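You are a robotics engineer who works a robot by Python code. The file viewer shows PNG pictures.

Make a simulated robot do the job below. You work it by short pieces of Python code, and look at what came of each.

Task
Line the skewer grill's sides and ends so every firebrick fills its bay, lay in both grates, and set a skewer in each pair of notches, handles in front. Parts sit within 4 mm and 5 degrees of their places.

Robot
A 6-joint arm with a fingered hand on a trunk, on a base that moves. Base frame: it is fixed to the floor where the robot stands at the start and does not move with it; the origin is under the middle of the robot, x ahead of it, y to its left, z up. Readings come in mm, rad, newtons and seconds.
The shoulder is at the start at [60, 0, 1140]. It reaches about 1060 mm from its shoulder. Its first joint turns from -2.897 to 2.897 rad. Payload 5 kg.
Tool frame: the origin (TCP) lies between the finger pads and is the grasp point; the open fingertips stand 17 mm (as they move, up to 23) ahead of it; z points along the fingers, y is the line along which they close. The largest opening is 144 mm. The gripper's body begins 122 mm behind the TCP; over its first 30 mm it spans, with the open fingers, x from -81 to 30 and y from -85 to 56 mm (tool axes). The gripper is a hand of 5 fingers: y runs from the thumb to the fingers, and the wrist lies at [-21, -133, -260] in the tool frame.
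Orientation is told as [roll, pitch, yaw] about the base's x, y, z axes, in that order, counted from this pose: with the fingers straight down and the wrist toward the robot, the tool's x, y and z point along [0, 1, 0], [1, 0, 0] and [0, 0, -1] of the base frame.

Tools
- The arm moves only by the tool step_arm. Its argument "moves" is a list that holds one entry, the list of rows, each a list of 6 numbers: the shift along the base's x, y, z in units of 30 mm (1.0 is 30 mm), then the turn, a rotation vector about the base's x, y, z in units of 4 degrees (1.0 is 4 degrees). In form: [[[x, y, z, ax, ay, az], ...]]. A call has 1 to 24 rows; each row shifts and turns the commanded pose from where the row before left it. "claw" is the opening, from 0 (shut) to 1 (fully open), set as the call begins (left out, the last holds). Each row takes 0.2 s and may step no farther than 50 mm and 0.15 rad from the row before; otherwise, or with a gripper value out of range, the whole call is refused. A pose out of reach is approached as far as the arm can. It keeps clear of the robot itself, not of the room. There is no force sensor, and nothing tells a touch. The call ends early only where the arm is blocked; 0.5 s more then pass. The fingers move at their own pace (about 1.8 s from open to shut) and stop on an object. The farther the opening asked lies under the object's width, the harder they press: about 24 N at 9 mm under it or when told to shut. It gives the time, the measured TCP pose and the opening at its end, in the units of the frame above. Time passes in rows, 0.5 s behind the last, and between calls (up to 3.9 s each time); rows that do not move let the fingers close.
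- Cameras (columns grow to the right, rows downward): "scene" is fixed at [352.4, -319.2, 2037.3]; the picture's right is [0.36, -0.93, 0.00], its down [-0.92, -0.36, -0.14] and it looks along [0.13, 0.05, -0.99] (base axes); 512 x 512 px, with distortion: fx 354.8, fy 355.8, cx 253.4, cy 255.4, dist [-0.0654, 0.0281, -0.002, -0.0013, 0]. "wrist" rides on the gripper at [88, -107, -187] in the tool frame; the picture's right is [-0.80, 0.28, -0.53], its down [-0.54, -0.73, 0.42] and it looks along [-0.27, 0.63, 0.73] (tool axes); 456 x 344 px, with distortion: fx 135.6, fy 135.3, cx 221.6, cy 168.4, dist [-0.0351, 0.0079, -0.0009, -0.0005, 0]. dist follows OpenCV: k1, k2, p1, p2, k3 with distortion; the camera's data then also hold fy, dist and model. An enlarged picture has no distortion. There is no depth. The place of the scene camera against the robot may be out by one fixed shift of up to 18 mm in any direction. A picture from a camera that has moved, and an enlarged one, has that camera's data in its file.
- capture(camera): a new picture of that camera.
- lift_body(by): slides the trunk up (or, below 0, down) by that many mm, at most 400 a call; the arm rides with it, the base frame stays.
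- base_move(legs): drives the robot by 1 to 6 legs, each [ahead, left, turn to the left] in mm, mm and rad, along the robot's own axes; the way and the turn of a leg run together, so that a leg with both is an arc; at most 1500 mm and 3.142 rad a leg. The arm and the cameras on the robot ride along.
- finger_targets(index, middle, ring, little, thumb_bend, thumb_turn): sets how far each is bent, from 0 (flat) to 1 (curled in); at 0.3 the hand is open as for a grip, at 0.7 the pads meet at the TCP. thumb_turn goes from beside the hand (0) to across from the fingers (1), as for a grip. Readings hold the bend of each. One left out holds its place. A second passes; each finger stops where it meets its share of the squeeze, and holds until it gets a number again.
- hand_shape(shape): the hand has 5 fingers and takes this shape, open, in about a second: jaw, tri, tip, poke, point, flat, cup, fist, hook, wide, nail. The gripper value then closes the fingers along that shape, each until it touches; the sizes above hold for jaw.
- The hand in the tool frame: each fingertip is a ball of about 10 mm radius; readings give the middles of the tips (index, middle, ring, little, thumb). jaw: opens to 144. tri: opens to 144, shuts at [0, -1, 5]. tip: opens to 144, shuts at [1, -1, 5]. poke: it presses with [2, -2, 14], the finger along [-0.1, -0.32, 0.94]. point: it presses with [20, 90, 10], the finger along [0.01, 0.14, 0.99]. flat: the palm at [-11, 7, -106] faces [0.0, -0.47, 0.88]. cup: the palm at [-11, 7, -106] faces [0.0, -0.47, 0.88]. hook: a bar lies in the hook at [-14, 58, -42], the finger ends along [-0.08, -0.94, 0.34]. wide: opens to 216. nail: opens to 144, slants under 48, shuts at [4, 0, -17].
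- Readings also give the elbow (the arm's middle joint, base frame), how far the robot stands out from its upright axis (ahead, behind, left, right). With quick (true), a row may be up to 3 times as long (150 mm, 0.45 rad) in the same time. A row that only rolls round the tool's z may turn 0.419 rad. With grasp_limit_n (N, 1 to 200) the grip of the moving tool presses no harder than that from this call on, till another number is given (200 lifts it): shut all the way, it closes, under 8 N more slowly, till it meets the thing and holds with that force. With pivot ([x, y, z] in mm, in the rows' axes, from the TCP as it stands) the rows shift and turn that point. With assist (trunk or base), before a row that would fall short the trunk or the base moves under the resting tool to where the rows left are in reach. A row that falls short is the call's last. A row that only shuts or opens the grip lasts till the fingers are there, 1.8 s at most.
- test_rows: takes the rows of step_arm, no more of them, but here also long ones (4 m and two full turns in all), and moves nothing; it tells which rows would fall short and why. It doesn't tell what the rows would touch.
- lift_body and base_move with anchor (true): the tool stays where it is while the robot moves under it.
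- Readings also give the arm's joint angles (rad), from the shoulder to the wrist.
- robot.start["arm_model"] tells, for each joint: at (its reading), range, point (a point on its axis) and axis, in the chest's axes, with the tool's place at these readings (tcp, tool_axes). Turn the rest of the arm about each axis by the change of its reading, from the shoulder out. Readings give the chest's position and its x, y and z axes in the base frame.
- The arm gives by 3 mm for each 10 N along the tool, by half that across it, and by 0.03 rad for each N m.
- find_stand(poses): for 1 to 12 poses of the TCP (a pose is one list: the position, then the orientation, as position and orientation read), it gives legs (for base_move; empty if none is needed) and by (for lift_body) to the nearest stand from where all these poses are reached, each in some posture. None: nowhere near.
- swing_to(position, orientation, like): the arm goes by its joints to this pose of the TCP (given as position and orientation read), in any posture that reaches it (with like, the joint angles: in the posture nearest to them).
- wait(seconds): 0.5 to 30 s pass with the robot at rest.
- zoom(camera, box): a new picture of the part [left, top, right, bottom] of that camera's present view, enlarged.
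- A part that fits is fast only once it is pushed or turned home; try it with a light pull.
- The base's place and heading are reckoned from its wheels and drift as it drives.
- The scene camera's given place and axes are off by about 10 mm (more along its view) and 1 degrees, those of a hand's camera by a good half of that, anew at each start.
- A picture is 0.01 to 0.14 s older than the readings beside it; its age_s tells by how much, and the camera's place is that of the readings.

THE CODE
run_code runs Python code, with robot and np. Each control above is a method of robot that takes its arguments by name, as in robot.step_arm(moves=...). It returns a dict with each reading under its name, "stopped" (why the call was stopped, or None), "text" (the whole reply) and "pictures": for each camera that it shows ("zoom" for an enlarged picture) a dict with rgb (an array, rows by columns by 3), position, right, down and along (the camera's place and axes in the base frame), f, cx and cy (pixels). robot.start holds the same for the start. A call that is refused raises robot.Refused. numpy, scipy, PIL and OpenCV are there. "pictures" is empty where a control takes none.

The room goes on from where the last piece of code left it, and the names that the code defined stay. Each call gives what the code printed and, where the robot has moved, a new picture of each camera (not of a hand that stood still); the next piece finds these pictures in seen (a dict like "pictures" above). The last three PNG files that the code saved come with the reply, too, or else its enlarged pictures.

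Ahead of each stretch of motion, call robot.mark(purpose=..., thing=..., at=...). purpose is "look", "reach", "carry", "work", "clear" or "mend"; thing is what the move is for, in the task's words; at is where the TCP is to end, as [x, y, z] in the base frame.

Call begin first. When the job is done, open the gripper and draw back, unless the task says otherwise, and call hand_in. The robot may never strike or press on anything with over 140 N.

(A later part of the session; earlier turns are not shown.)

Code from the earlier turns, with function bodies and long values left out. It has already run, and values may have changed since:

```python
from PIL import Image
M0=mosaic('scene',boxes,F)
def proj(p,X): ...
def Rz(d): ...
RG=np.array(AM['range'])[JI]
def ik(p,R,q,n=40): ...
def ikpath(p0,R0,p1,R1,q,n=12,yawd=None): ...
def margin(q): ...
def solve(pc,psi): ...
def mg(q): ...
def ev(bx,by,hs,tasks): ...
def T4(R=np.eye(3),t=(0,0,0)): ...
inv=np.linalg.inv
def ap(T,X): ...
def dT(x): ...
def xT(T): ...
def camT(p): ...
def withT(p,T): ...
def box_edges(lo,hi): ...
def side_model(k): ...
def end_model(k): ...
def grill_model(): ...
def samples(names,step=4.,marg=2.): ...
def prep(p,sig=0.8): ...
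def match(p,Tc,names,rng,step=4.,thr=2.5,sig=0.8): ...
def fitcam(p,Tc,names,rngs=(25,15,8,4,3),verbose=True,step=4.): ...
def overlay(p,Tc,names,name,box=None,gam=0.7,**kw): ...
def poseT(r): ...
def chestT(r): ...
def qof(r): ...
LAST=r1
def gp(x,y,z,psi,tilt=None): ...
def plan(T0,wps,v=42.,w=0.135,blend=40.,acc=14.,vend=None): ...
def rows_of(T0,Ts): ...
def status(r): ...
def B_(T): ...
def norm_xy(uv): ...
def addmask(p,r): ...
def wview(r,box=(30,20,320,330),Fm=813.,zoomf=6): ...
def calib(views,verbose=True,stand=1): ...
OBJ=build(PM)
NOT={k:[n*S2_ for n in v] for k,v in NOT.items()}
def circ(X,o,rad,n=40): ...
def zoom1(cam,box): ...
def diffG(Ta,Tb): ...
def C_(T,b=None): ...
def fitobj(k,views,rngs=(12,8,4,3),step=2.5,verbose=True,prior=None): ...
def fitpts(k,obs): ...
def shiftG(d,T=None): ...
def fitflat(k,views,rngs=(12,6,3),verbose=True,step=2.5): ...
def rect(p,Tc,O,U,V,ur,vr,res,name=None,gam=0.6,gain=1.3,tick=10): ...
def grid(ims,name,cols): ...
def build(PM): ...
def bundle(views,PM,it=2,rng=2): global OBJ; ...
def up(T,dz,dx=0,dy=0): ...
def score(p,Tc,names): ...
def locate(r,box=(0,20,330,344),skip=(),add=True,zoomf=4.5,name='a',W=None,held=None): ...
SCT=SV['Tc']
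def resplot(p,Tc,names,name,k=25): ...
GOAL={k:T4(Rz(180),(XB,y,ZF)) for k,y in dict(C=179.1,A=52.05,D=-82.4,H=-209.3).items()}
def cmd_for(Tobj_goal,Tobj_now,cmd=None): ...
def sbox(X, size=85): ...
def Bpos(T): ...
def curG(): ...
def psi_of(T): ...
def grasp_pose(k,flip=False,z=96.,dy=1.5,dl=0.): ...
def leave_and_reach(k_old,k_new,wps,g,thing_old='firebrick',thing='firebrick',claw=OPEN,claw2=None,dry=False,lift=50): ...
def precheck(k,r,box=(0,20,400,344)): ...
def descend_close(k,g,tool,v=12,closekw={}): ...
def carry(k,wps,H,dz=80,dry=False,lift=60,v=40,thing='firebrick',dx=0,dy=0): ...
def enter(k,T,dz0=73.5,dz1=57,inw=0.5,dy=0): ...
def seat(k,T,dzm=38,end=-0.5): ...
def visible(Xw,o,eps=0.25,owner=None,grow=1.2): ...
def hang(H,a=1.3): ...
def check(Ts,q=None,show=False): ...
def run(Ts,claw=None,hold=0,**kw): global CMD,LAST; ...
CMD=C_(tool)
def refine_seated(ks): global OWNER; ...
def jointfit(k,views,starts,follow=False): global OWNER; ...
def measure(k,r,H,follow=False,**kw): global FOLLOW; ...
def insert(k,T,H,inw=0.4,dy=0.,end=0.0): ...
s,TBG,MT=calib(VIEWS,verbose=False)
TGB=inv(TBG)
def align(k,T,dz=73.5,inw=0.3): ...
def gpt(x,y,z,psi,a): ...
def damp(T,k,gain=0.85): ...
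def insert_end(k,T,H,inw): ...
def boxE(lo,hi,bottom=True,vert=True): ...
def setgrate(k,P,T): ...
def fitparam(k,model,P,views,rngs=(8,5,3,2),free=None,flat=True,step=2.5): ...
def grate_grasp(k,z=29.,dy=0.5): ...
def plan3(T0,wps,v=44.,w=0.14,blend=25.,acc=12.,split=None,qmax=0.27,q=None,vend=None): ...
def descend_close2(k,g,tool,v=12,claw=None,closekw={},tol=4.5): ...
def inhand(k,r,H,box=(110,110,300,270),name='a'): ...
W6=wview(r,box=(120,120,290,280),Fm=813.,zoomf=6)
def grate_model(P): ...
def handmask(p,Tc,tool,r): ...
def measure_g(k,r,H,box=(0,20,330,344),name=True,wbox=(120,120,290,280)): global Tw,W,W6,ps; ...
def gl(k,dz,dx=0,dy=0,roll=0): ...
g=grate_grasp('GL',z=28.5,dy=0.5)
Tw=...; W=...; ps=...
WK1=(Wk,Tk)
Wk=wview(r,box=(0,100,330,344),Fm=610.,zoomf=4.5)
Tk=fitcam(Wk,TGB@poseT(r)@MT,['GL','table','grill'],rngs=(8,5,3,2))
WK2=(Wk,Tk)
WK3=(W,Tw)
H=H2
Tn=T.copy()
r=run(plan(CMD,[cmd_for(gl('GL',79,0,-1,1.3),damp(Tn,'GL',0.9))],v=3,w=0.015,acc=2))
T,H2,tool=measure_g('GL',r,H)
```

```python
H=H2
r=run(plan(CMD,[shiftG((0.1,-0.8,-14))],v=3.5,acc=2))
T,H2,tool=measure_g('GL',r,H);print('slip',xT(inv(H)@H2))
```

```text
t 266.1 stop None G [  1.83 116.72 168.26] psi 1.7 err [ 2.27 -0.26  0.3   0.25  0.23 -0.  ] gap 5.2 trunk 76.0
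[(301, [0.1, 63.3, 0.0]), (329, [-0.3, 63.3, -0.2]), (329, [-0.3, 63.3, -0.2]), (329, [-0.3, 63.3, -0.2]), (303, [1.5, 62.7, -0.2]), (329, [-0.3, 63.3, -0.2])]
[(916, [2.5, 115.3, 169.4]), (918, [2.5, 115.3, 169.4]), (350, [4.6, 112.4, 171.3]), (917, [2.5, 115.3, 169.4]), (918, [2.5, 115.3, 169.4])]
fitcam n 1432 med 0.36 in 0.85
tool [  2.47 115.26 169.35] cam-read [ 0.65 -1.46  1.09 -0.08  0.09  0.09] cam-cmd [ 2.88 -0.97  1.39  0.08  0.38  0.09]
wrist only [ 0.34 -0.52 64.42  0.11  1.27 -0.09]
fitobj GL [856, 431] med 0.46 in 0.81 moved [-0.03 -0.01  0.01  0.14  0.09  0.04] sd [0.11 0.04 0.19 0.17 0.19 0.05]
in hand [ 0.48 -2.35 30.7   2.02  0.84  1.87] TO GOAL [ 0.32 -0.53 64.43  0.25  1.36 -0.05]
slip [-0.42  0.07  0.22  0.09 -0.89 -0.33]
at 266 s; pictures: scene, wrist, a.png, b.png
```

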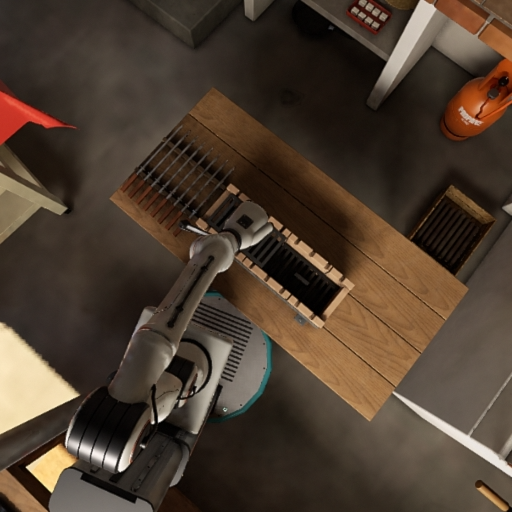

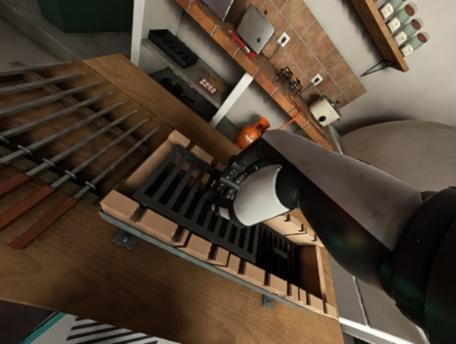

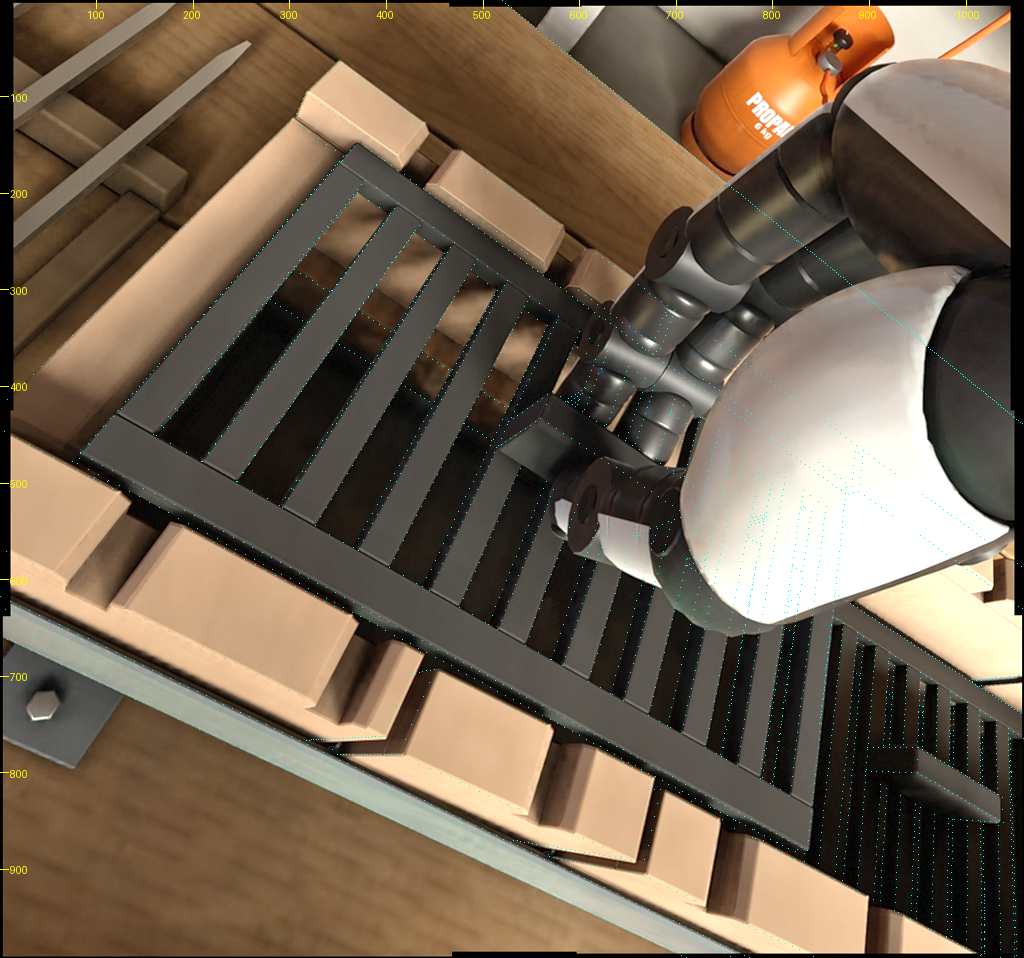

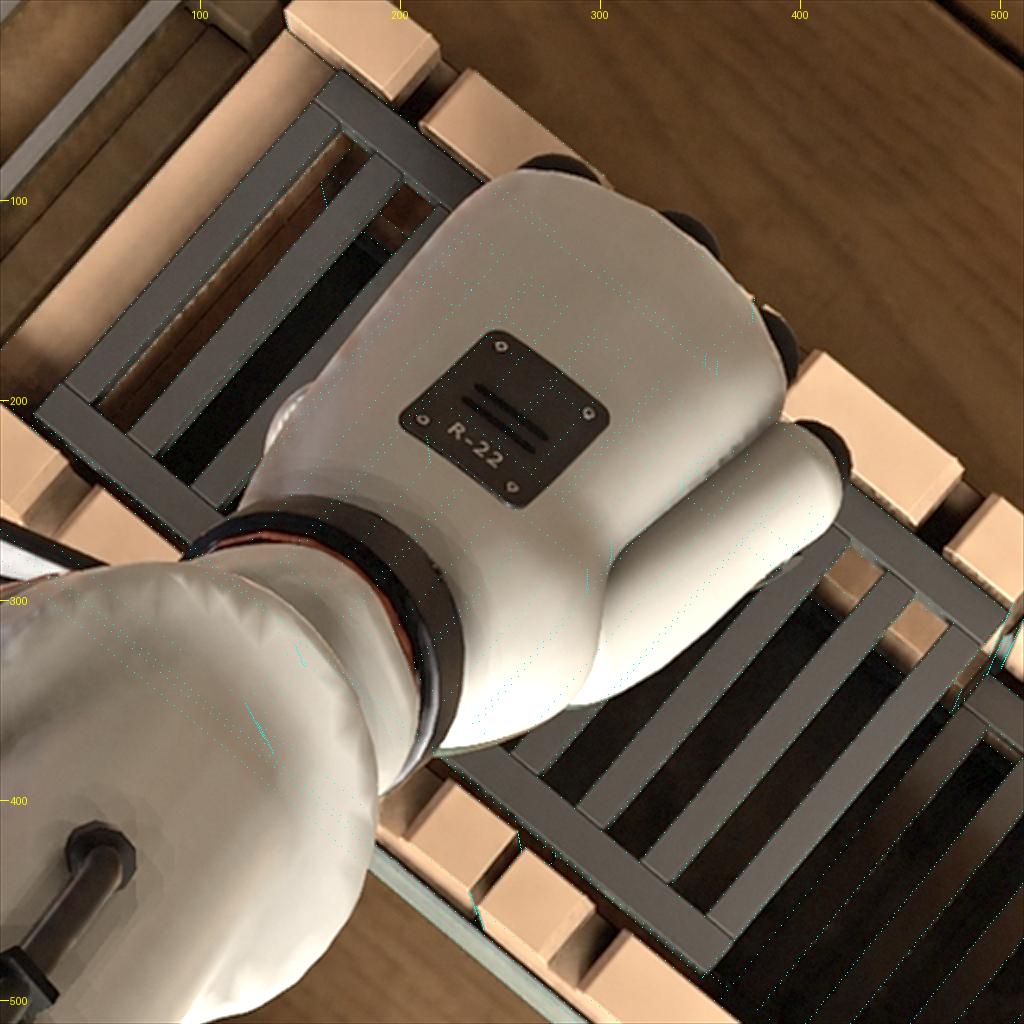

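```python
H=H2;Tn=T.copy()
pcs=plan3(CMD,[cmd_for(gl('GL',48,0.2,-0.6,1.3),Tn),cmd_for(gl('GL',22,0.3,-0.3,1.3),Tn),cmd_for(gl('GL',-0.6,0.3,-0.3,1.3),Tn)],v=8,acc=1.6,blend=3,qmax=0.12)
q,em=check(pcs[0]);print(q)
if em<2e-3:
    r=run(pcs[0])
    T,H2,tool=measure_g('GL',r,H);print('slip',xT(inv(H)@H2))
```

```text
rows 12 ikerr 0.0001 elbow 2.45..2.50 J5 -1.78..-0.89 J6 0.23..0.30 J7 0.96..1.90 maxstep 0.12 
[-0.01  0.03  2.5  -1.78  0.23  1.9 ]
t 268.7 stop None G [  2.33 116.3  106.96] psi 1.9 err [ 2.54 -1.17  4.04 -0.01 -0.12  0.05] gap 4.7 trunk 76.0
[(76, [1.9, 1.5, 0.1]), (106, [0.4, 1.6, -0.5]), (106, [0.4, 1.6, -0.5]), (106, [0.4, 1.6, -0.5]), (98, [1.3, 0.6, -0.2]), (105, [0.4, 1.7, -0.5])]
[(764, [2.5, 116.6, 108.6]), (764, [2.5, 116.6, 108.6]), (286, [4.2, 114.0, 109.4]), (764, [2.5, 116.6, 108.6]), (765, [2.5, 116.6, 108.6])]
fitcam n 1145 med 0.31 in 0.85
tool [  2.48 116.6  108.61] cam-read [0.15 0.3  1.65 0.27 0.14 0.06] cam-cmd [2.94 0.01 5.69 0.3  0.02 0.12]
wrist only [ 0.52 -0.09  3.28  0.34  2.27 -0.41]
fitobj GL [248, 306] med 0.41 in 0.83 moved [-0.59  0.17  0.42  0.03 -0.03 -0.19] sd [0.26 0.08 0.28 0.3  0.54 0.12]
in hand [-0.2  -2.98 30.65  3.32  1.    2.49] TO GOAL [-0.05  0.08  3.72  0.37  2.25 -0.6 ]
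slip [-0.61 -0.7   0.04  0.15  1.3  -0.63]
at 269 s; pictures: scene, wrist, a.png, b.png
```

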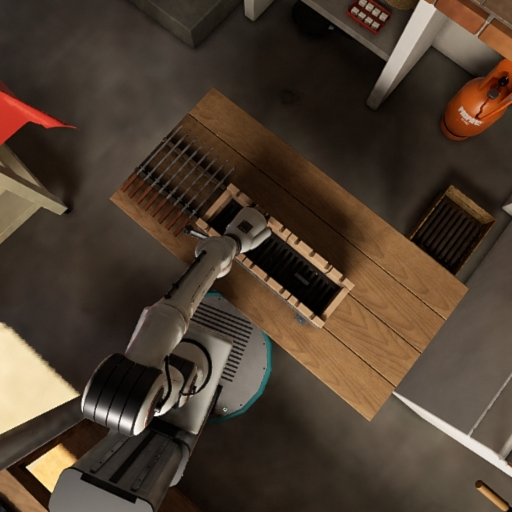

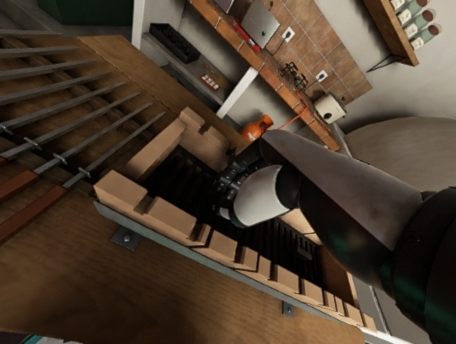

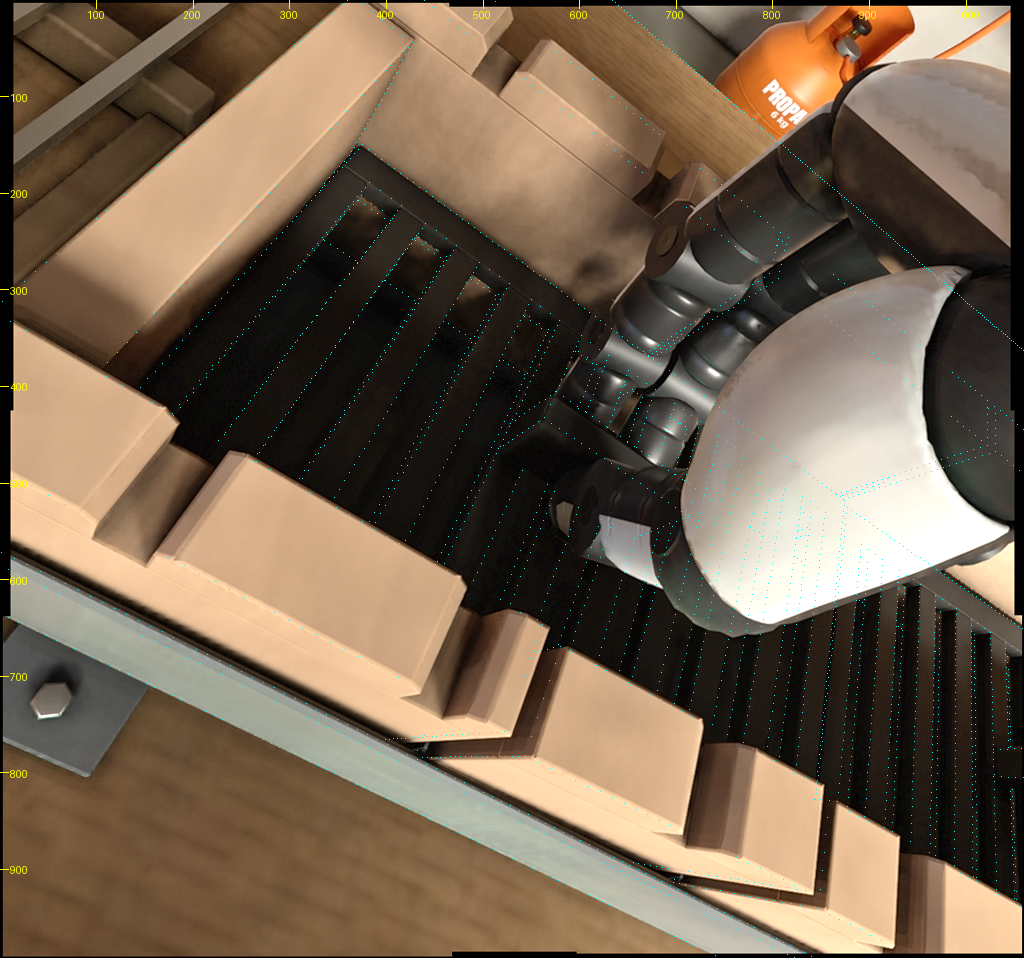

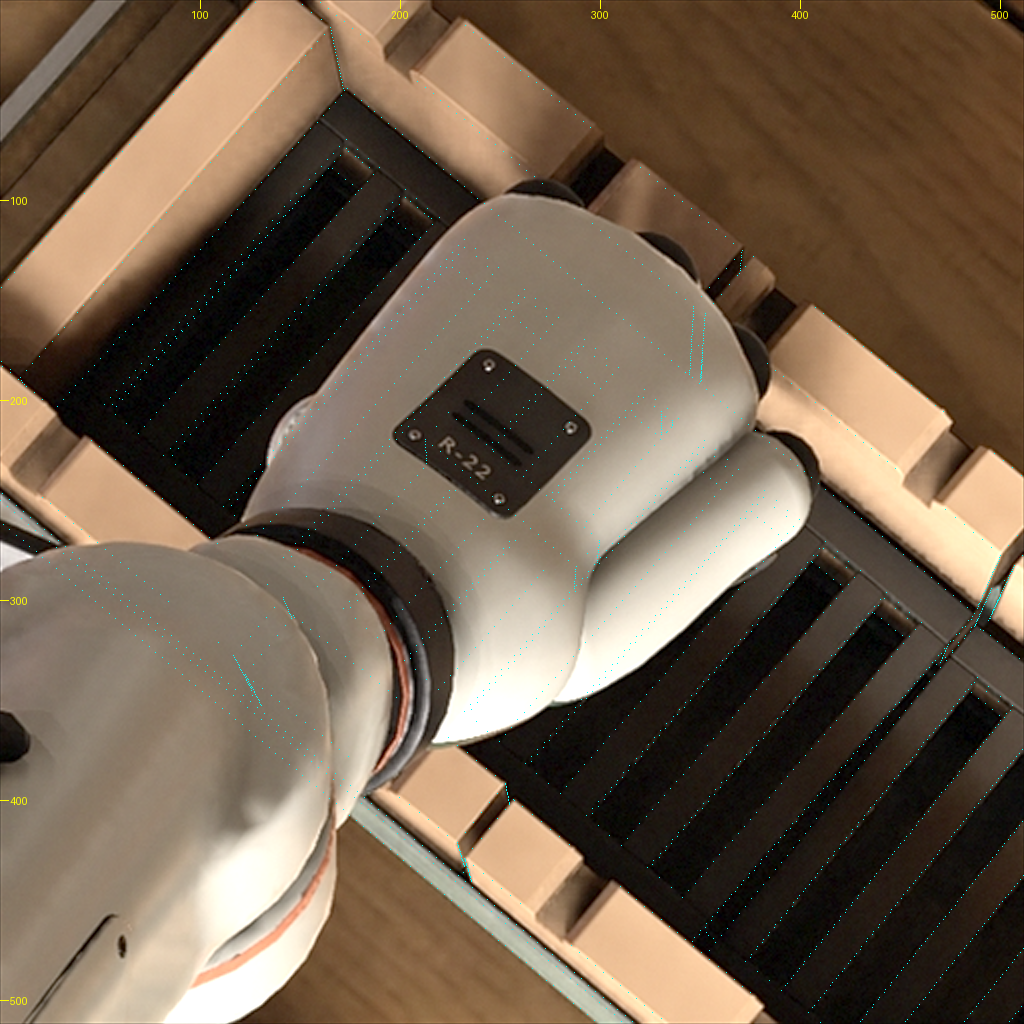

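```python
WK4=(W,Tw);TGL_now=T.copy()
a,_,_,_=rect(M0,SCT,(0,0,30),(1,0,0),(0,1,0),(-190,200),(280,600),0.38,name='a',gam=0.6,gain=1.3,tick=20)
b,_,_,_=rect(WK3[0],WK3[1],(0,0,30),(1,0,0),(0,1,0),(-190,200),(280,600),0.38,name='b',gam=0.6,gain=1.8,tick=20)
c,_,_,_=rect(WK1[0],WK1[1],(0,0,30),(1,0,0),(0,1,0),(-190,200),(280,600),0.38,name='c',gam=0.6,gain=1.8,tick=20)
```

```text
at 269 s; pictures: a.png, b.png, c.png
```

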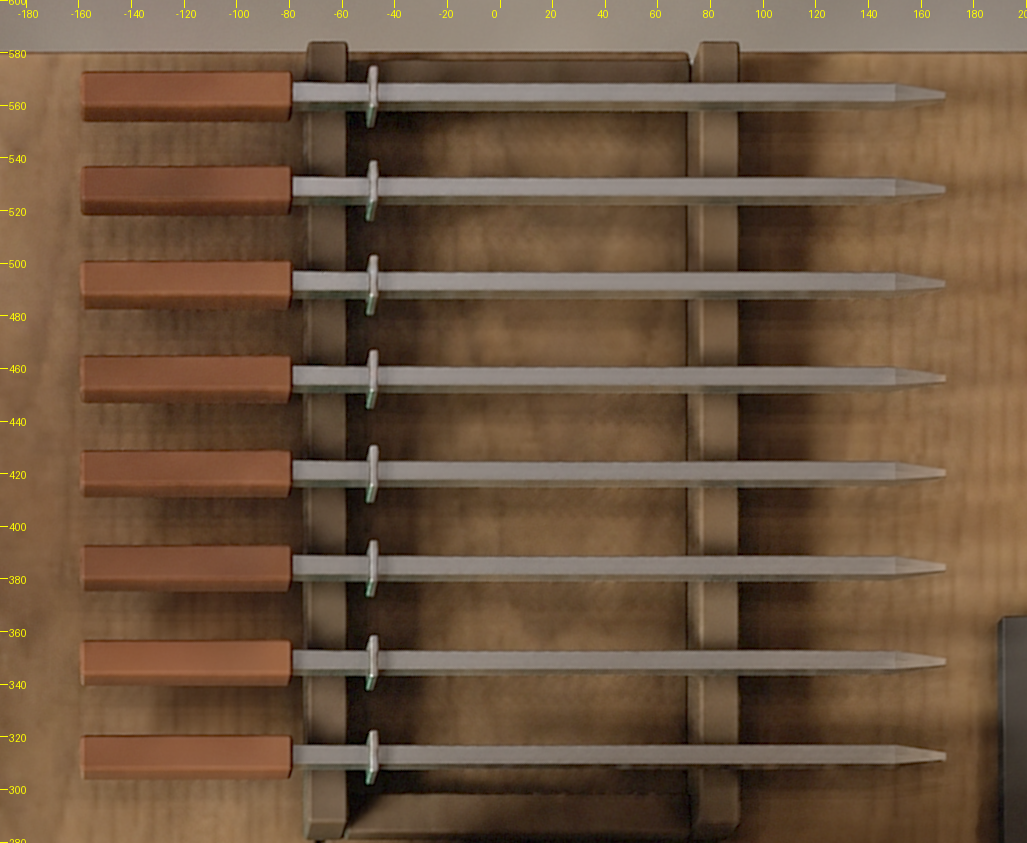

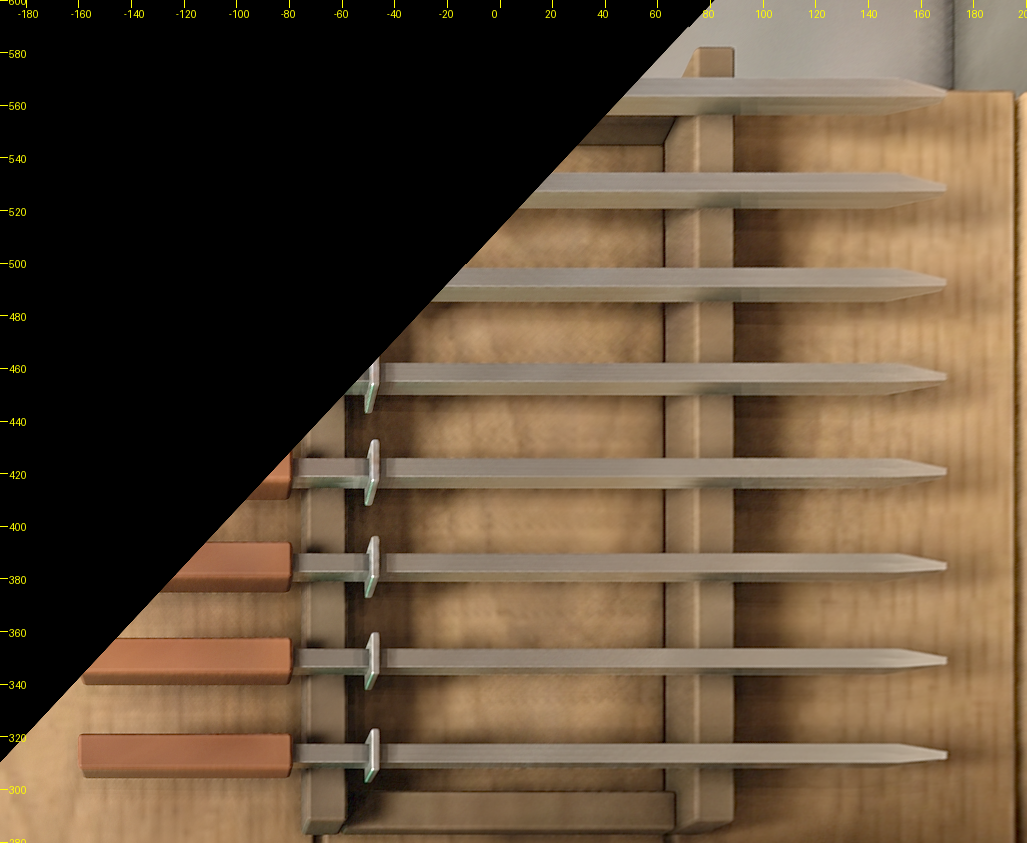

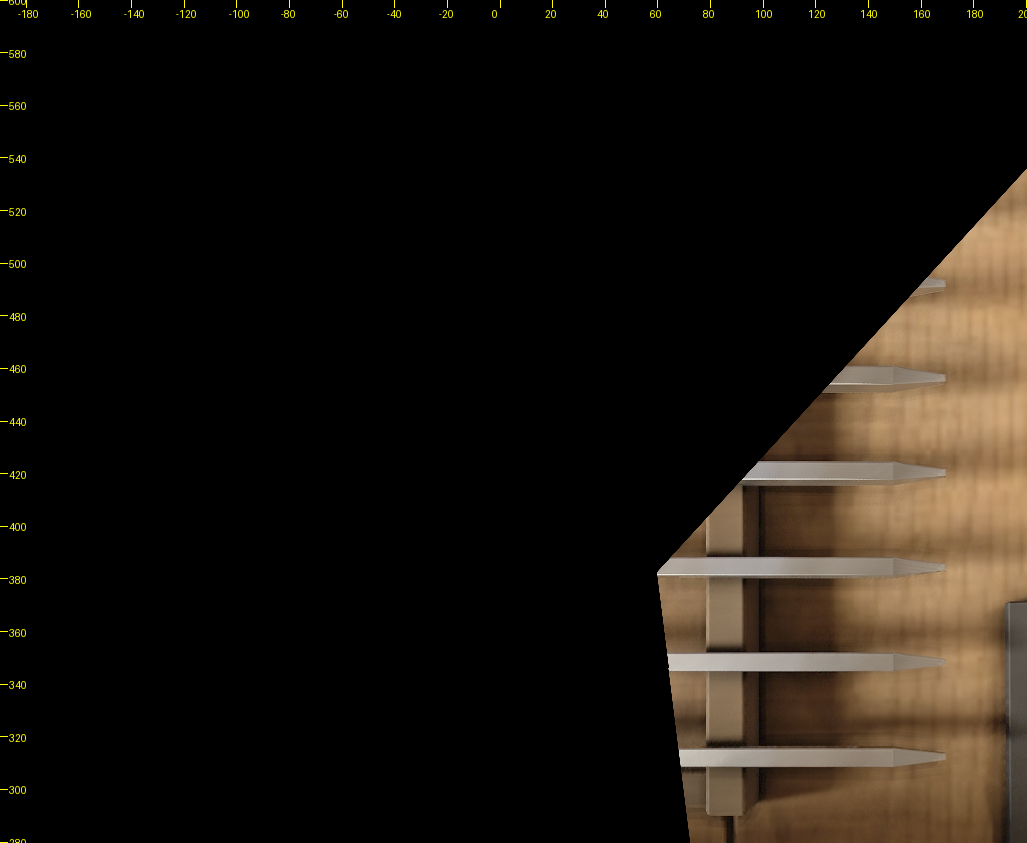

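```python
def skew_model(P):
    b,h0,h1,hy,hz,c0,c1,cy,cz,t0,t1=P;E=[];B=[]
    for sy in(-1,1):
        for sz in(-1,1):
            E+=[((h1,sy*b,sz*b),(c0,sy*b,sz*b)),((c1,sy*b,sz*b),(t0,sy*b,sz*b)),((t0,sy*b,sz*b),(t1,sy*1.,sz*1.))]
    E+=boxE((h0,-hy,-hz),(h1,hy,hz));E+=boxE((c0,-cy,-cz),(c1,cy,cz))
    B=[((h1,-b,-b),(t0,b,b)),((h0,-hy,-hz),(h1,hy,hz)),((c0,-cy,-cz),(c1,cy,cz)),((t0,-1,-1),(t1,1,1))]
    return E,B
def allskew(P):
    E0,B0=skew_model(P[:11]);E=[];B=[]
    for i in range(8):
        d=np.array([0,i*P[11],P[12]]);E+=[(np.array(a)+d,np.array(b)+d) for a,b in E0];B+=[(np.array(a)+d,np.array(b)+d) for a,b in B0]
    return E,B
SP=np.array([3.4,-169,-89,7,7,-59.5,-56.7,8,8,140,159.3,36,30.])
OBJ['SA']=dict(zip('EB',allskew(SP)));OBJ['SA']['T']=T4(np.eye(3),(10,312.5,0))
def rack_model(P):
    x0,x1,hw,zt,y0,y1,cw,cz=P;E=[];B=[]
    for x in(x0,x1): lo,hi=(x-hw,y0,0),(x+hw,y1,zt);E+=boxE(lo,hi);B.append((lo,hi))
    for a,b in((y0,y0+cw),(y1-cw,y1)): lo,hi=(x0+hw,a,0),(x1-hw,b,cz);E+=boxE(lo,hi,vert=False);B.append((lo,hi))
    return E,B
RP=np.array([-65.5,84,7,26.5,288,586,14,10.]);OBJ['rack']=dict(zip('EB',rack_model(RP)));OBJ['rack']['T']=np.eye(4)
TGLs=OBJ['GL']['T'].copy();OBJ['GL']['T']=GOAL['GL'].copy()
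vs=[(M0,SCT),WK1,WK2,WK3,WK4]
SP=fitparam('SA',allskew,SP,vs,rngs=(4,3,2),step=3,free=[0,1,2,3,4,5,6,7,8,9,11,12])
RP=fitparam('rack',rack_model,RP,vs,rngs=(8,5,3,2),step=3)
overlay(WK3[0],WK3[1],['SA','rack'],'a',box=(0,180,800,1100),gain=1.8)
u=proj(withT(M0,SCT),[0,440,30])[0];overlay(M0,SCT,['SA','rack'],'b',box=(u[0]-370,u[1]-370,u[0]+370,u[1]+370),gain=1.5)
overlay(WK2[0],WK2[1],['SA','rack'],'c',box=(0,400,900,1150),gain=1.8)
```

```text
SA n [2767, 426, 322, 1899, 1599] med 0.34 in 0.92 P [   3.52 -169.53  -91.91    6.53    5.81  -61.5   -59.3     8.14    8.88  137.03  159.3    35.86   29.55] T [ 11.47 312.68   0.     0.     0.     0.04]
rack n [631, 61, 21, 479, 342] med 0.31 in 0.82 P [-65.38  84.19   6.55  25.36 288.35 586.98  14.64  10.4 ] T [0.3  1.29 0.   0.   0.   0.01]
at 269 s; pictures: a.png, b.png, c.png
```

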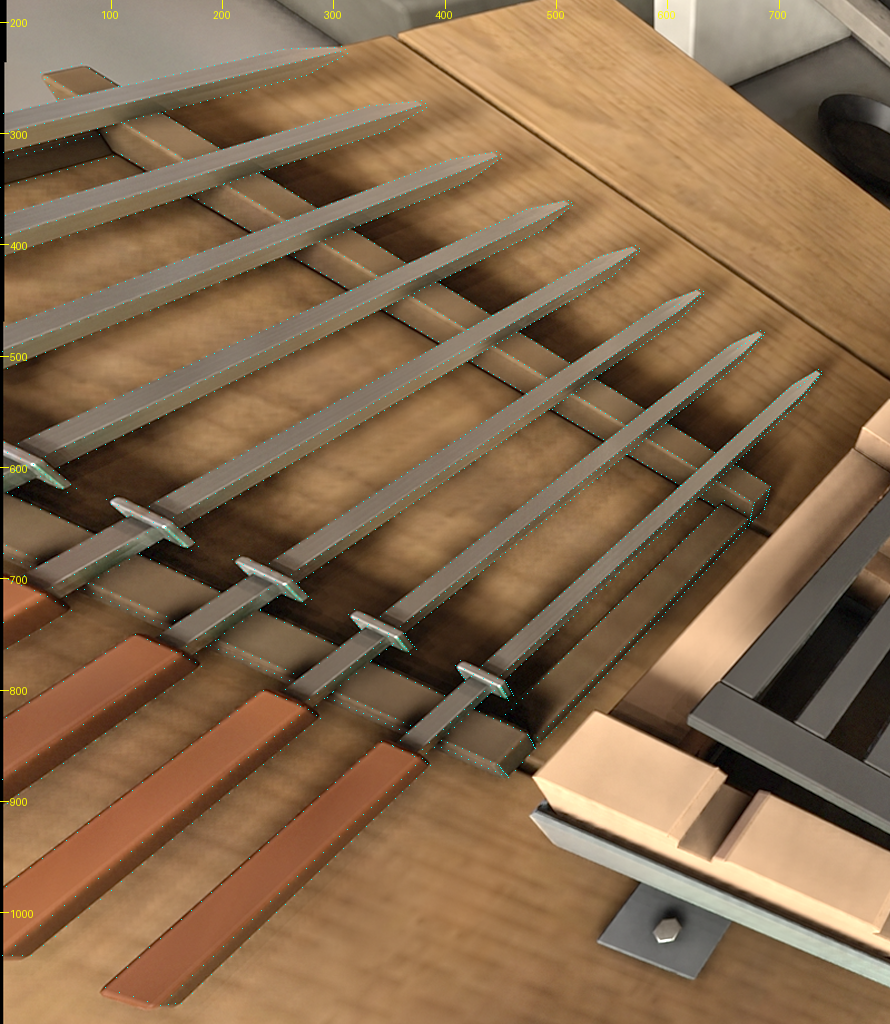

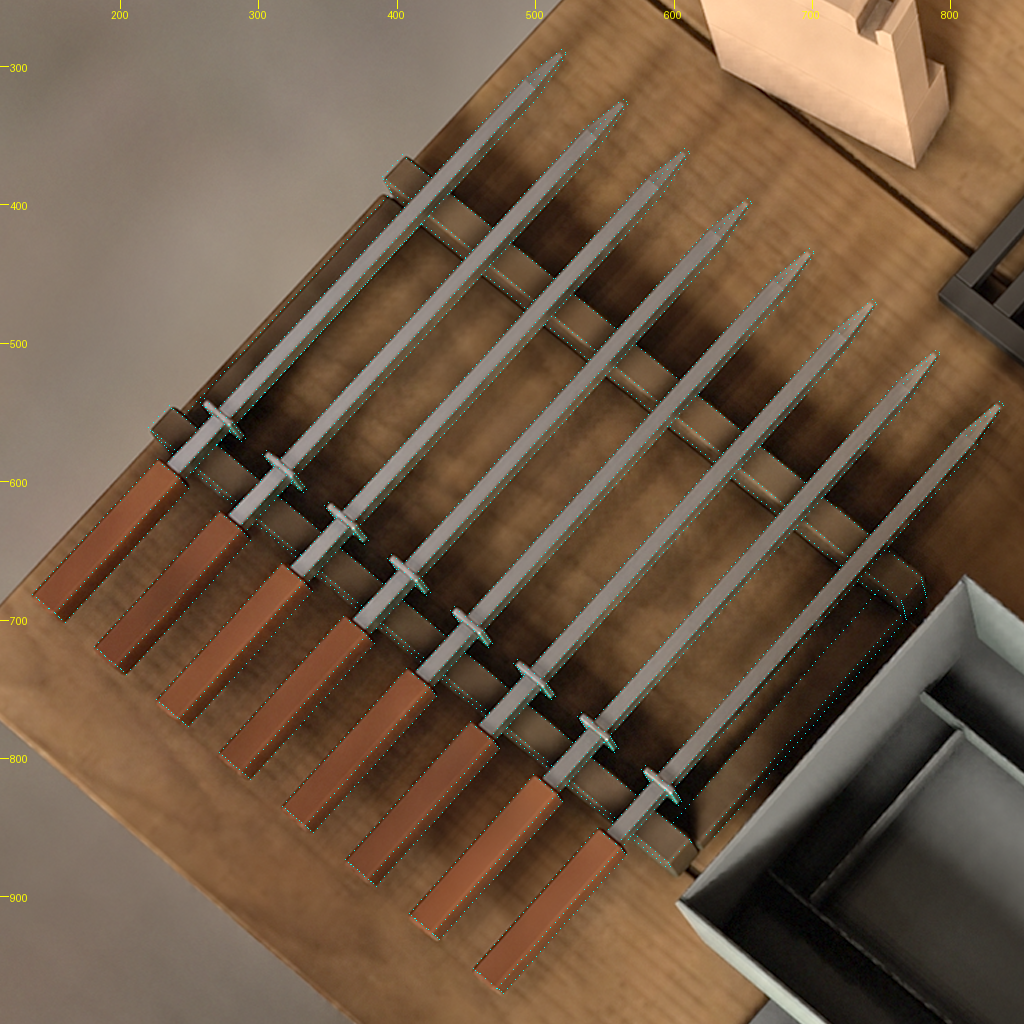

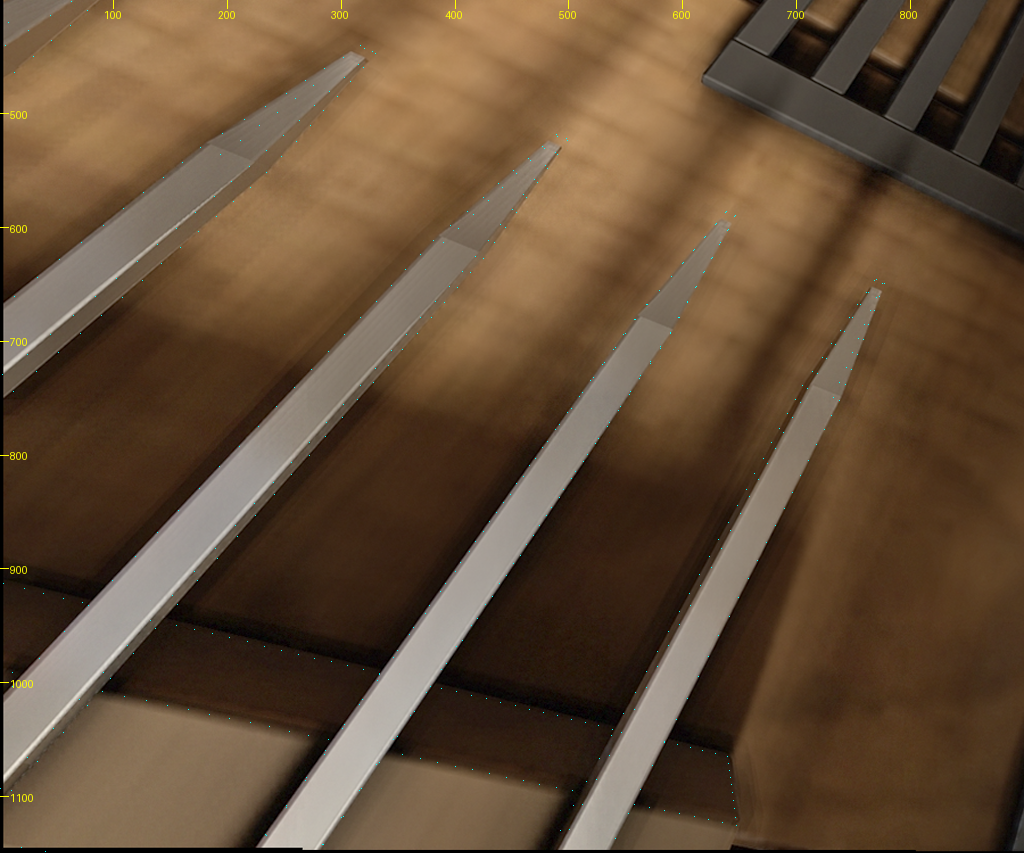

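```python
del OBJ['SA']
SKP=np.array([3.5,-168.2,-89.8,6.7,6.1,-59.8,-57.3,8.3,8.7,139.3,159.6])
for i in range(8):
    OBJ['S%d'%i]=dict(zip('EB',skew_model(SKP)));OBJ['S%d'%i]['T']=T4(Rz(0.04),(9.7,312.7+35.87*i,29.55))
print(NOT)
for k in 'CADHEGFB':
    print(k,[ap(OBJ[k]['T'],[0,l,100])[:2].round(1).tolist() for l in NOT[k]])
print(OBJ['C']['E'][:60] if False else sorted({round(float(p[2]),1) for e in OBJ['C']['E'] for p in e}))
def ikq(TG,q):
    Tc=inv(chestT(LAST))@C_(TG);return ik(Tc[:3,3],Tc[:3,:3],q)
for psi in(-90,90):
    pth=plan(CMD,[shiftG((0,0,90)),C_(gp(5,200,210,psi))]);q0,_=check(pth);print(psi,q0)
    q=q0
    for i in range(8):
        y=312.7+35.87*i;o=[]
        q,e=ikq(gp(10,y,195,psi,(-4,0,0)),q);qq=q;o.append((q.round(2).tolist(),round(e,4)))
        for z in(150,100,60,34): qq,e=ikq(gp(10,y,z,psi,(-4,0,0)),qq)
        print(i,o,qq,round(e,4))
    q=q0
    for y in range(210,-211,-60):
        q,e=ikq(gp(0,y,195,psi,(-4,0,0)),q);qq,e2=ikq(gp(0,y,143,psi,(-4,0,0)),q);print(y,q,qq,round(e,4),round(e2,4))
print(RG)
```

```text
{'A': [np.float64(22.916595836275317), np.float64(-37.324088170686665)], 'B': [np.float64(37.17968085745759), np.float64(-22.87941480533091)], 'C': [np.float64(29.435429369761007), np.float64(-30.626996826386282)], 'D': [np.float64(67.31611833630261), np.float64(7.603659311334269), np.float64(-52.23008967419631)], 'E': [np.float64(16.181528589627227), np.float64(-43.75923305713014)], 'F': [np.float64(-59.81962456116587), np.float64(0.7090840348017228), np.float64(60.66031268058683)], 'G': [np.float64(-7.639665304565663)], 'H': [np.float64(1.1661083048731486)]}
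C [[73.7, 148.5], [73.7, 208.6]]
A [[74.1, 29.2], [74.3, 89.4]]
D [[74.5, -149.4], [74.4, -89.7], [74.3, -29.9]]
H [[72.8, -210.1]]
E [[-73.8, 210.7], [-73.5, 150.8]]
G [[-74.1, 88.9]]
F [[-73.6, -90.0], [-74.2, -29.5], [-74.9, 30.5]]
B [[-74.0, -150.4], [-74.6, -210.4]]
[0.0, 38.9, 113.8]
rows 17 ikerr 0.0002 elbow 1.71..2.49 J5 -1.73..-0.91 J6 0.23..1.82 J7 0.98..1.85 maxstep 0.38 
-90 [-0.36  0.37  1.71 -1.06  1.82  1.83]
0 [([-0.52, 0.65, 1.35, -1.18, 2.1, 1.77], np.float64(0.0))] [-0.52  0.88  1.39 -1.    1.75  2.06] 0.0
1 [([-0.55, 0.74, 1.21, -1.22, 2.2, 1.71], np.float64(0.0))] [-0.55  0.95  1.26 -1.02  1.85  2.02] 0.0
2 [([-0.59, 0.83, 1.05, -1.29, 2.33, 1.63], np.float64(0.0001))] [-0.59  1.03  1.1  -1.05  1.96  1.96] 0.0
3 [([-0.62, 0.95, 0.84, -1.41, 2.5, 1.5], np.float64(0.0))] [-0.62  1.13  0.91 -1.11  2.09  1.87] 0.0
4 [([-0.65, 1.13, 0.52, -1.78, 2.91, 1.11], np.float64(0.0))] [-0.65  1.28  0.64 -1.23  2.3   1.72] 0.0
5 [([-0.68, 1.18, 0.43, -1.72, 2.85, 1.18], np.float64(0.0957))] [-0.67  1.64 -0.05 -2.3   3.41  0.58] 0.04
6 [([-0.7, 1.22, 0.35, -1.2, 2.49, 1.67], np.float64(0.2601))] [-0.7   1.5   0.21 -1.27  2.47  1.64] 0.1369
7 [([-0.71, 1.26, 0.26, -1.12, 2.49, 1.75], np.float64(0.369))] [-0.72  1.4   0.38 -1.    2.28  1.94] 0.2118
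210 [-0.41  0.44  1.68 -1.11  1.88  1.86] [-0.41  0.51  1.72 -1.05  1.75  1.97] 0.0 0.0
150 [-0.32  0.34  1.82 -1.11  1.77  1.87] [-0.32  0.42  1.86 -1.06  1.65  1.98] 0.0001 0.0
90 [-0.22  0.26  1.94 -1.11  1.68  1.86] [-0.22  0.34  1.97 -1.08  1.55  1.98] 0.0001 0.0
30 [-0.11  0.19  2.03 -1.13  1.58  1.84] [-0.11  0.28  2.07 -1.1   1.46  1.97] 0.0001 0.0
-30 [ 0.02  0.14  2.1  -1.15  1.49  1.8 ] [ 0.02  0.23  2.14 -1.14  1.37  1.94] 0.0001 0.0
-90 [ 0.15  0.1   2.15 -1.17  1.39  1.76] [ 0.15  0.2   2.18 -1.17  1.27  1.91] 0.0001 0.0
-150 [ 0.3   0.09  2.16 -1.19  1.28  1.72] [ 0.3   0.18  2.2  -1.21  1.18  1.87] 0.0001 0.0
-210 [ 0.44  0.09  2.16 -1.2   1.18  1.67] [ 0.44  0.19  2.19 -1.24  1.08  1.82] 0.0001 0.0
rows 17 ikerr 0.0001 elbow 1.97..2.49 J5 -1.73..0.67 J6 0.23..1.20 J7 -2.17..1.85 maxstep 0.52 
90 [ 0.16  0.18  1.97  0.44  1.2  -2.17]
0 [([-0.03, 0.29, 1.9, 0.62, 1.05, -2.07], np.float64(0.0))] [-0.03  0.58  1.94  0.97  0.85 -2.41] 0.0
1 [([-0.1, 0.32, 1.85, 0.64, 1.01, -2.0], np.float64(0.0))] [-0.1   0.61  1.89  0.99  0.81 -2.35] 0.0
2 [([-0.16, 0.36, 1.79, 0.64, 0.97, -1.93], np.float64(0.0))] [-0.16  0.64  1.84  1.    0.78 -2.28] 0.0
3 [([-0.22, 0.41, 1.73, 0.64, 0.94, -1.86], np.float64(0.0))] [-0.22  0.67  1.77  1.    0.75 -2.21] 0.0
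4 [([-0.27, 0.46, 1.66, 0.63, 0.92, -1.78], np.float64(0.0))] [-0.27  0.71  1.7   0.99  0.73 -2.13] 0.0
5 [([-0.32, 0.51, 1.57, 0.61, 0.9, -1.71], np.float64(0.0))] [-0.32  0.76  1.62  0.96  0.71 -2.04] 0.0
6 [([-0.37, 0.57, 1.48, 0.58, 0.89, -1.63], np.float64(0.0))] [-0.37  0.81  1.53  0.93  0.7  -1.94] 0.0
7 [([-0.41, 0.63, 1.38, 0.54, 0.89, -1.55], np.float64(0.0))] [-0.41  0.86  1.42  0.87  0.69 -1.84] 0.0
210 [ 0.17  0.2   2.01  0.55  1.18 -2.27] [ 0.17  0.29  2.05  0.65  1.09 -2.35] 0.0 0.0
150 [ 0.3   0.19  2.03  0.48  1.27 -2.38] [ 0.3   0.28  2.07  0.57  1.18 -2.46] 0.0 0.0
90 [ 0.43  0.2   2.02  0.41  1.37 -2.49] [ 0.43  0.29  2.06  0.49  1.27 -2.55] 0.0 0.0
30 [ 0.56  0.23  1.99  0.32  1.47 -2.6 ] [ 0.56  0.31  2.02  0.39  1.36 -2.65] 0.0 0.0
-30 [ 0.68  0.27  1.93  0.23  1.56 -2.7 ] [ 0.68  0.35  1.96  0.3   1.45 -2.74] 0.0001 0.0
-90 [ 0.79  0.33  1.85  0.14  1.66 -2.8 ] [ 0.79  0.41  1.88  0.2   1.54 -2.82] 0.0001 0.0
-150 [ 0.89  0.4   1.74  0.05  1.76 -2.89] [ 0.89  0.48  1.77  0.11  1.64 -2.9 ] 0.0001 0.0
-210 [ 0.98  0.49  1.61 -0.04  1.86 -2.98] [ 0.98  0.56  1.64  0.02  1.74 -2.98] 0.0001 0.0
[[-2.86  2.86]
 [-1.47  2.06]
 [ 0.03  2.57]
 [-2.86  2.86]
 [-2.86  2.86]
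 [-3.    3.  ]]
at 269 s; pictures: none, as the robot has not moved
```

```python
a,_,_,_=rect(W6,Tw,(63.9,0,0),(0,1,0),(0,0,1),(235,135),(120,156),0.1,name=None,gam=0.8,gain=1.1,tick=5)
b,_,_,_=rect(W6,Tw,(-83.5,0,0),(0,1,0),(0,0,1),(235,135),(120,156),0.1,name=None,gam=0.8,gain=1.1,tick=5)
c,_,_,_=rect(W6,Tw,(0,0,147.7),(0,1,0),(1,0,0),(235,135),(-90,-58),0.1,name=None,gam=0.8,gain=1.1,tick=5)
o=Image.new('RGB',(a.width,a.height+b.height+c.height));o.paste(a,(0,0));o.paste(b,(0,a.height));o.paste(c,(0,a.height+b.height));o.save('a.png')
print(OBJ['grill']['B'])
```

```text
[((np.float64(-87.91061394172202), np.float64(-255.47825192576863), np.float64(28.745568573369805)), (np.float64(87.91061394172202), np.float64(255.47825192576863), np.float64(33.137330808904714))), ((np.float64(84.91061394172202), np.float64(-255.47825192576863), np.float64(28.745568573369805)), (np.float64(87.91061394172202), np.float64(255.47825192576863), np.float64(98.8597530035357))), ((np.float64(-87.91061394172202), np.float64(252.47825192576863), np.float64(28.745568573369805)), (np.float64(87.91061394172202), np.float64(255.47825192576863), np.float64(98.8597530035357))), ((np.float64(85.31061394172202), np.float64(-255.47825192576863), np.float64(28.745568573369805)), (np.float64(87.51061394172201), np.float64(255.47825192576863), np.float64(100.3597530035357))), ((np.float64(-87.91061394172202), np.float64(252.87825192576864), np.float64(28.745568573369805)), (np.float64(87.91061394172202), np.float64(255.07825192576863), np.float64(100.3597530035357))), ((np.float64(85.71061394172202), np.float64(-255.47825192576863), np.float64(28.745568573369805)), (np.float64(87.11061394172202), np.float64(255.47825192576863), np.float64(101.8597530035357))), ((np.float64(-87.91061394172202), np.float64(253.27825192576864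), np.float64(28.745568573369805)), (np.float64(87.91061394172202), np.float64(254.67825192576862), np.float64(101.8597530035357))), ((np.float64(86.01061394172201), np.float64(-255.47825192576863), np.float64(28.745568573369805)), (np.float64(86.81061394172202), np.float64(255.47825192576863), np.float64(102.4438444744885))), ((np.float64(-87.91061394172202), np.float64(253.57825192576863), np.float64(28.745568573369805)), (np.float64(87.91061394172202), np.float64(254.37825192576864), np.float64(102.4438444744885))), ((np.float64(48.75716679456304), np.float64(-255.47825192576863), np.float64(28.745568573369805)), (np.float64(51.75716679456304), np.float64(255.47825192576863), np.float64(41.262418511674674))), ((np.float64(65.89770192831075), np.float64(102.7864946481073), np.float64(28.745568573369805)), (np.float64(87.91061394172202), np.float64(105.7864946481073), np.float64(98.8597530035357))), ((np.float64(65.89770192831075), np.float64(-1.6751648156449765), np.float64(28.745568573369805)), (np.float64(87.91061394172202), np.float64(1.3248351843550235), np.float64(98.8597530035357))), ((np.float64(65.89770192831075), np.float64(-166.17382519471357), np.float64(28.745568573369805)), (np.float64(87.91061394172202), np.float64(-163.17382519471357), np.float64(98.8597530035357))), ((np.float64(-87.91061394172202), np.float64(-255.47825192576863), np.float64(28.745568573369805)), (np.float64(-84.91061394172202), np.float64(255.47825192576863), np.float64(98.8597530035357))), ((np.float64(-87.91061394172202), np.float64(-255.47825192576863), np.float64(28.745568573369805)), (np.float64(87.91061394172202), np.float64(-252.47825192576863), np.float64(98.8597530035357))), ((np.float64(-87.51061394172201), np.float64(-255.47825192576863), np.float64(28.745568573369805)), (np.float64(-85.31061394172202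), np.float64(255.47825192576863), np.float64(100.3597530035357))), ((np.float64(-87.91061394172202), np.float64(-255.07825192576863), np.float64(28.745568573369805)), (np.float64(87.91061394172202), np.float64(-252.87825192576864), np.float64(100.3597530035357))), ((np.float64(-87.11061394172202), np.float64(-255.47825192576863), np.float64(28.745568573369805)), (np.float64(-85.71061394172202), np.float64(255.47825192576863), np.float64(101.8597530035357))), ((np.float64(-87.91061394172202), np.float64(-254.67825192576862), np.float64(28.745568573369805)), (np.float64(87.91061394172202), np.float64(-253.27825192576864), np.float64(101.8597530035357))), ((np.float64(-86.81061394172202), np.float64(-255.47825192576863), np.float64(28.745568573369805)), (np.float64(-86.01061394172201), np.float64(255.47825192576863), np.float64(102.4438444744885))), ((np.float64(-87.91061394172202), np.float64(-254.37825192576864), np.float64(28.745568573369805)), (np.float64(87.91061394172202), np.float64(-253.57825192576863), np.float64(102.4438444744885))), ((np.float64(-51.75716679456304), np.float64(-255.47825192576863), np.float64(28.745568573369805)), (np.float64(-48.75716679456304), np.float64(255.47825192576863), np.float64(41.262418511674674))), ((np.float64(-87.91061394172202), np.float64(132.9300691974807), np.float64(28.745568573369805)), (np.float64(-65.89770192831075), np.float64(135.9300691974807), np.float64(98.8597530035357))), ((np.float64(-87.91061394172202), np.float64(58.462059849611364), np.float64(28.745568573369805)), (np.float64(-65.89770192831075), np.float64(61.462059849611364), np.float64(98.8597530035357))), ((np.float64(-87.91061394172202), np.float64(-121.1459864441845), np.float64(28.745568573369805)), (np.float64(-65.89770192831075), np.float64(-118.1459864441845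), np.float64(98.8597530035357)))]
at 269 s; pictures: a.png
```

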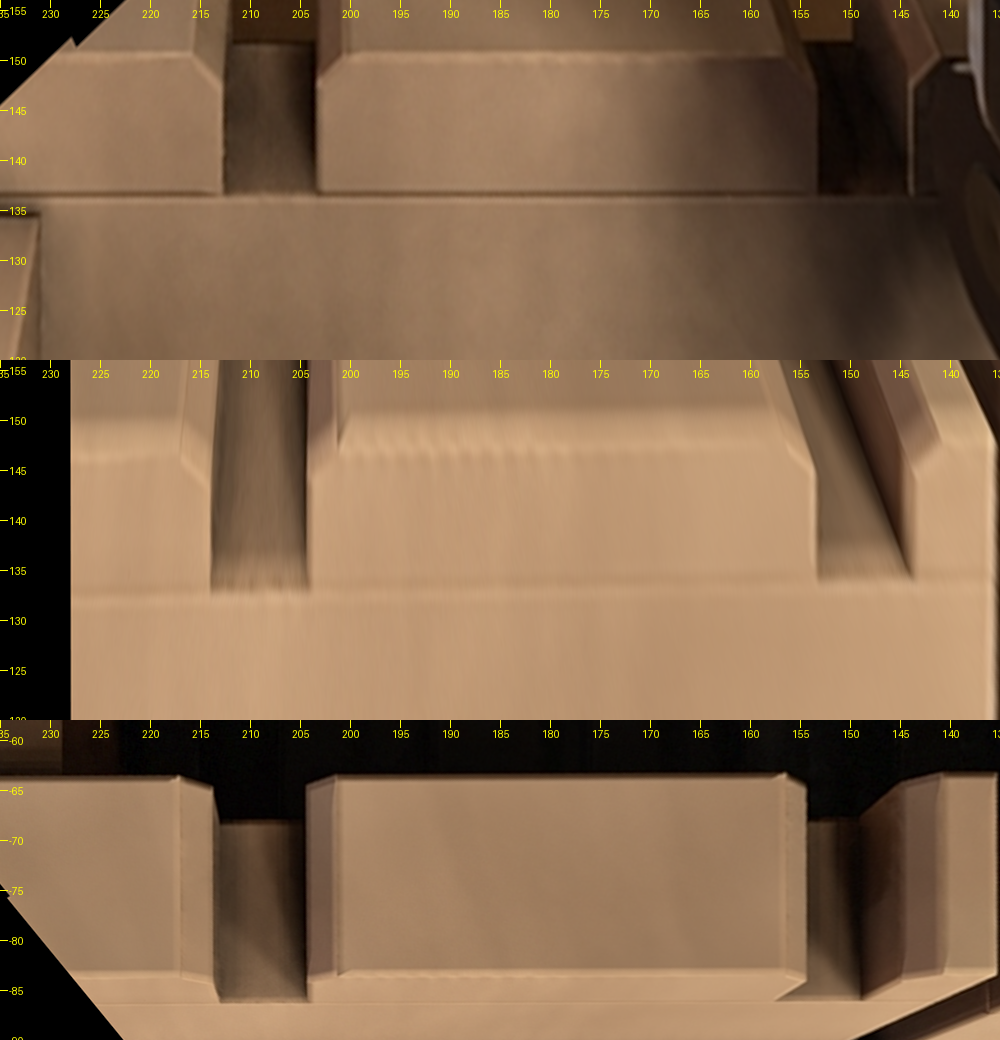

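```python
ims=[rect(p,Tc,(63.9,0,0),(0,1,0),(0,0,1),(255,125),(125,156),0.127,name=None,gam=0.8,gain=1.1,tick=5)[0] for p,Tc in [WK3,WK4,(W6,Tw)]]
ims.append(rect(ps,SCT,(0,0,147.7),(0,1,0),(1,0,0),(255,125),(55,92),0.127,name=None,gam=0.8,gain=1.1,tick=5)[0])
o=Image.new('RGB',(ims[0].width,sum(i.height for i in ims)));y=0
for i in ims: o.paste(i,(0,y));y+=i.height
o.save('a.png')
overlay(W6,Tw,list(OBJ),'b',gain=1.5,box=(350,0,800,350))
overlay(ps,SCT,list(OBJ),'c',gain=1.5,box=(100,0,420,260))
```

```text
at 269 s; pictures: a.png, b.png, c.png
```

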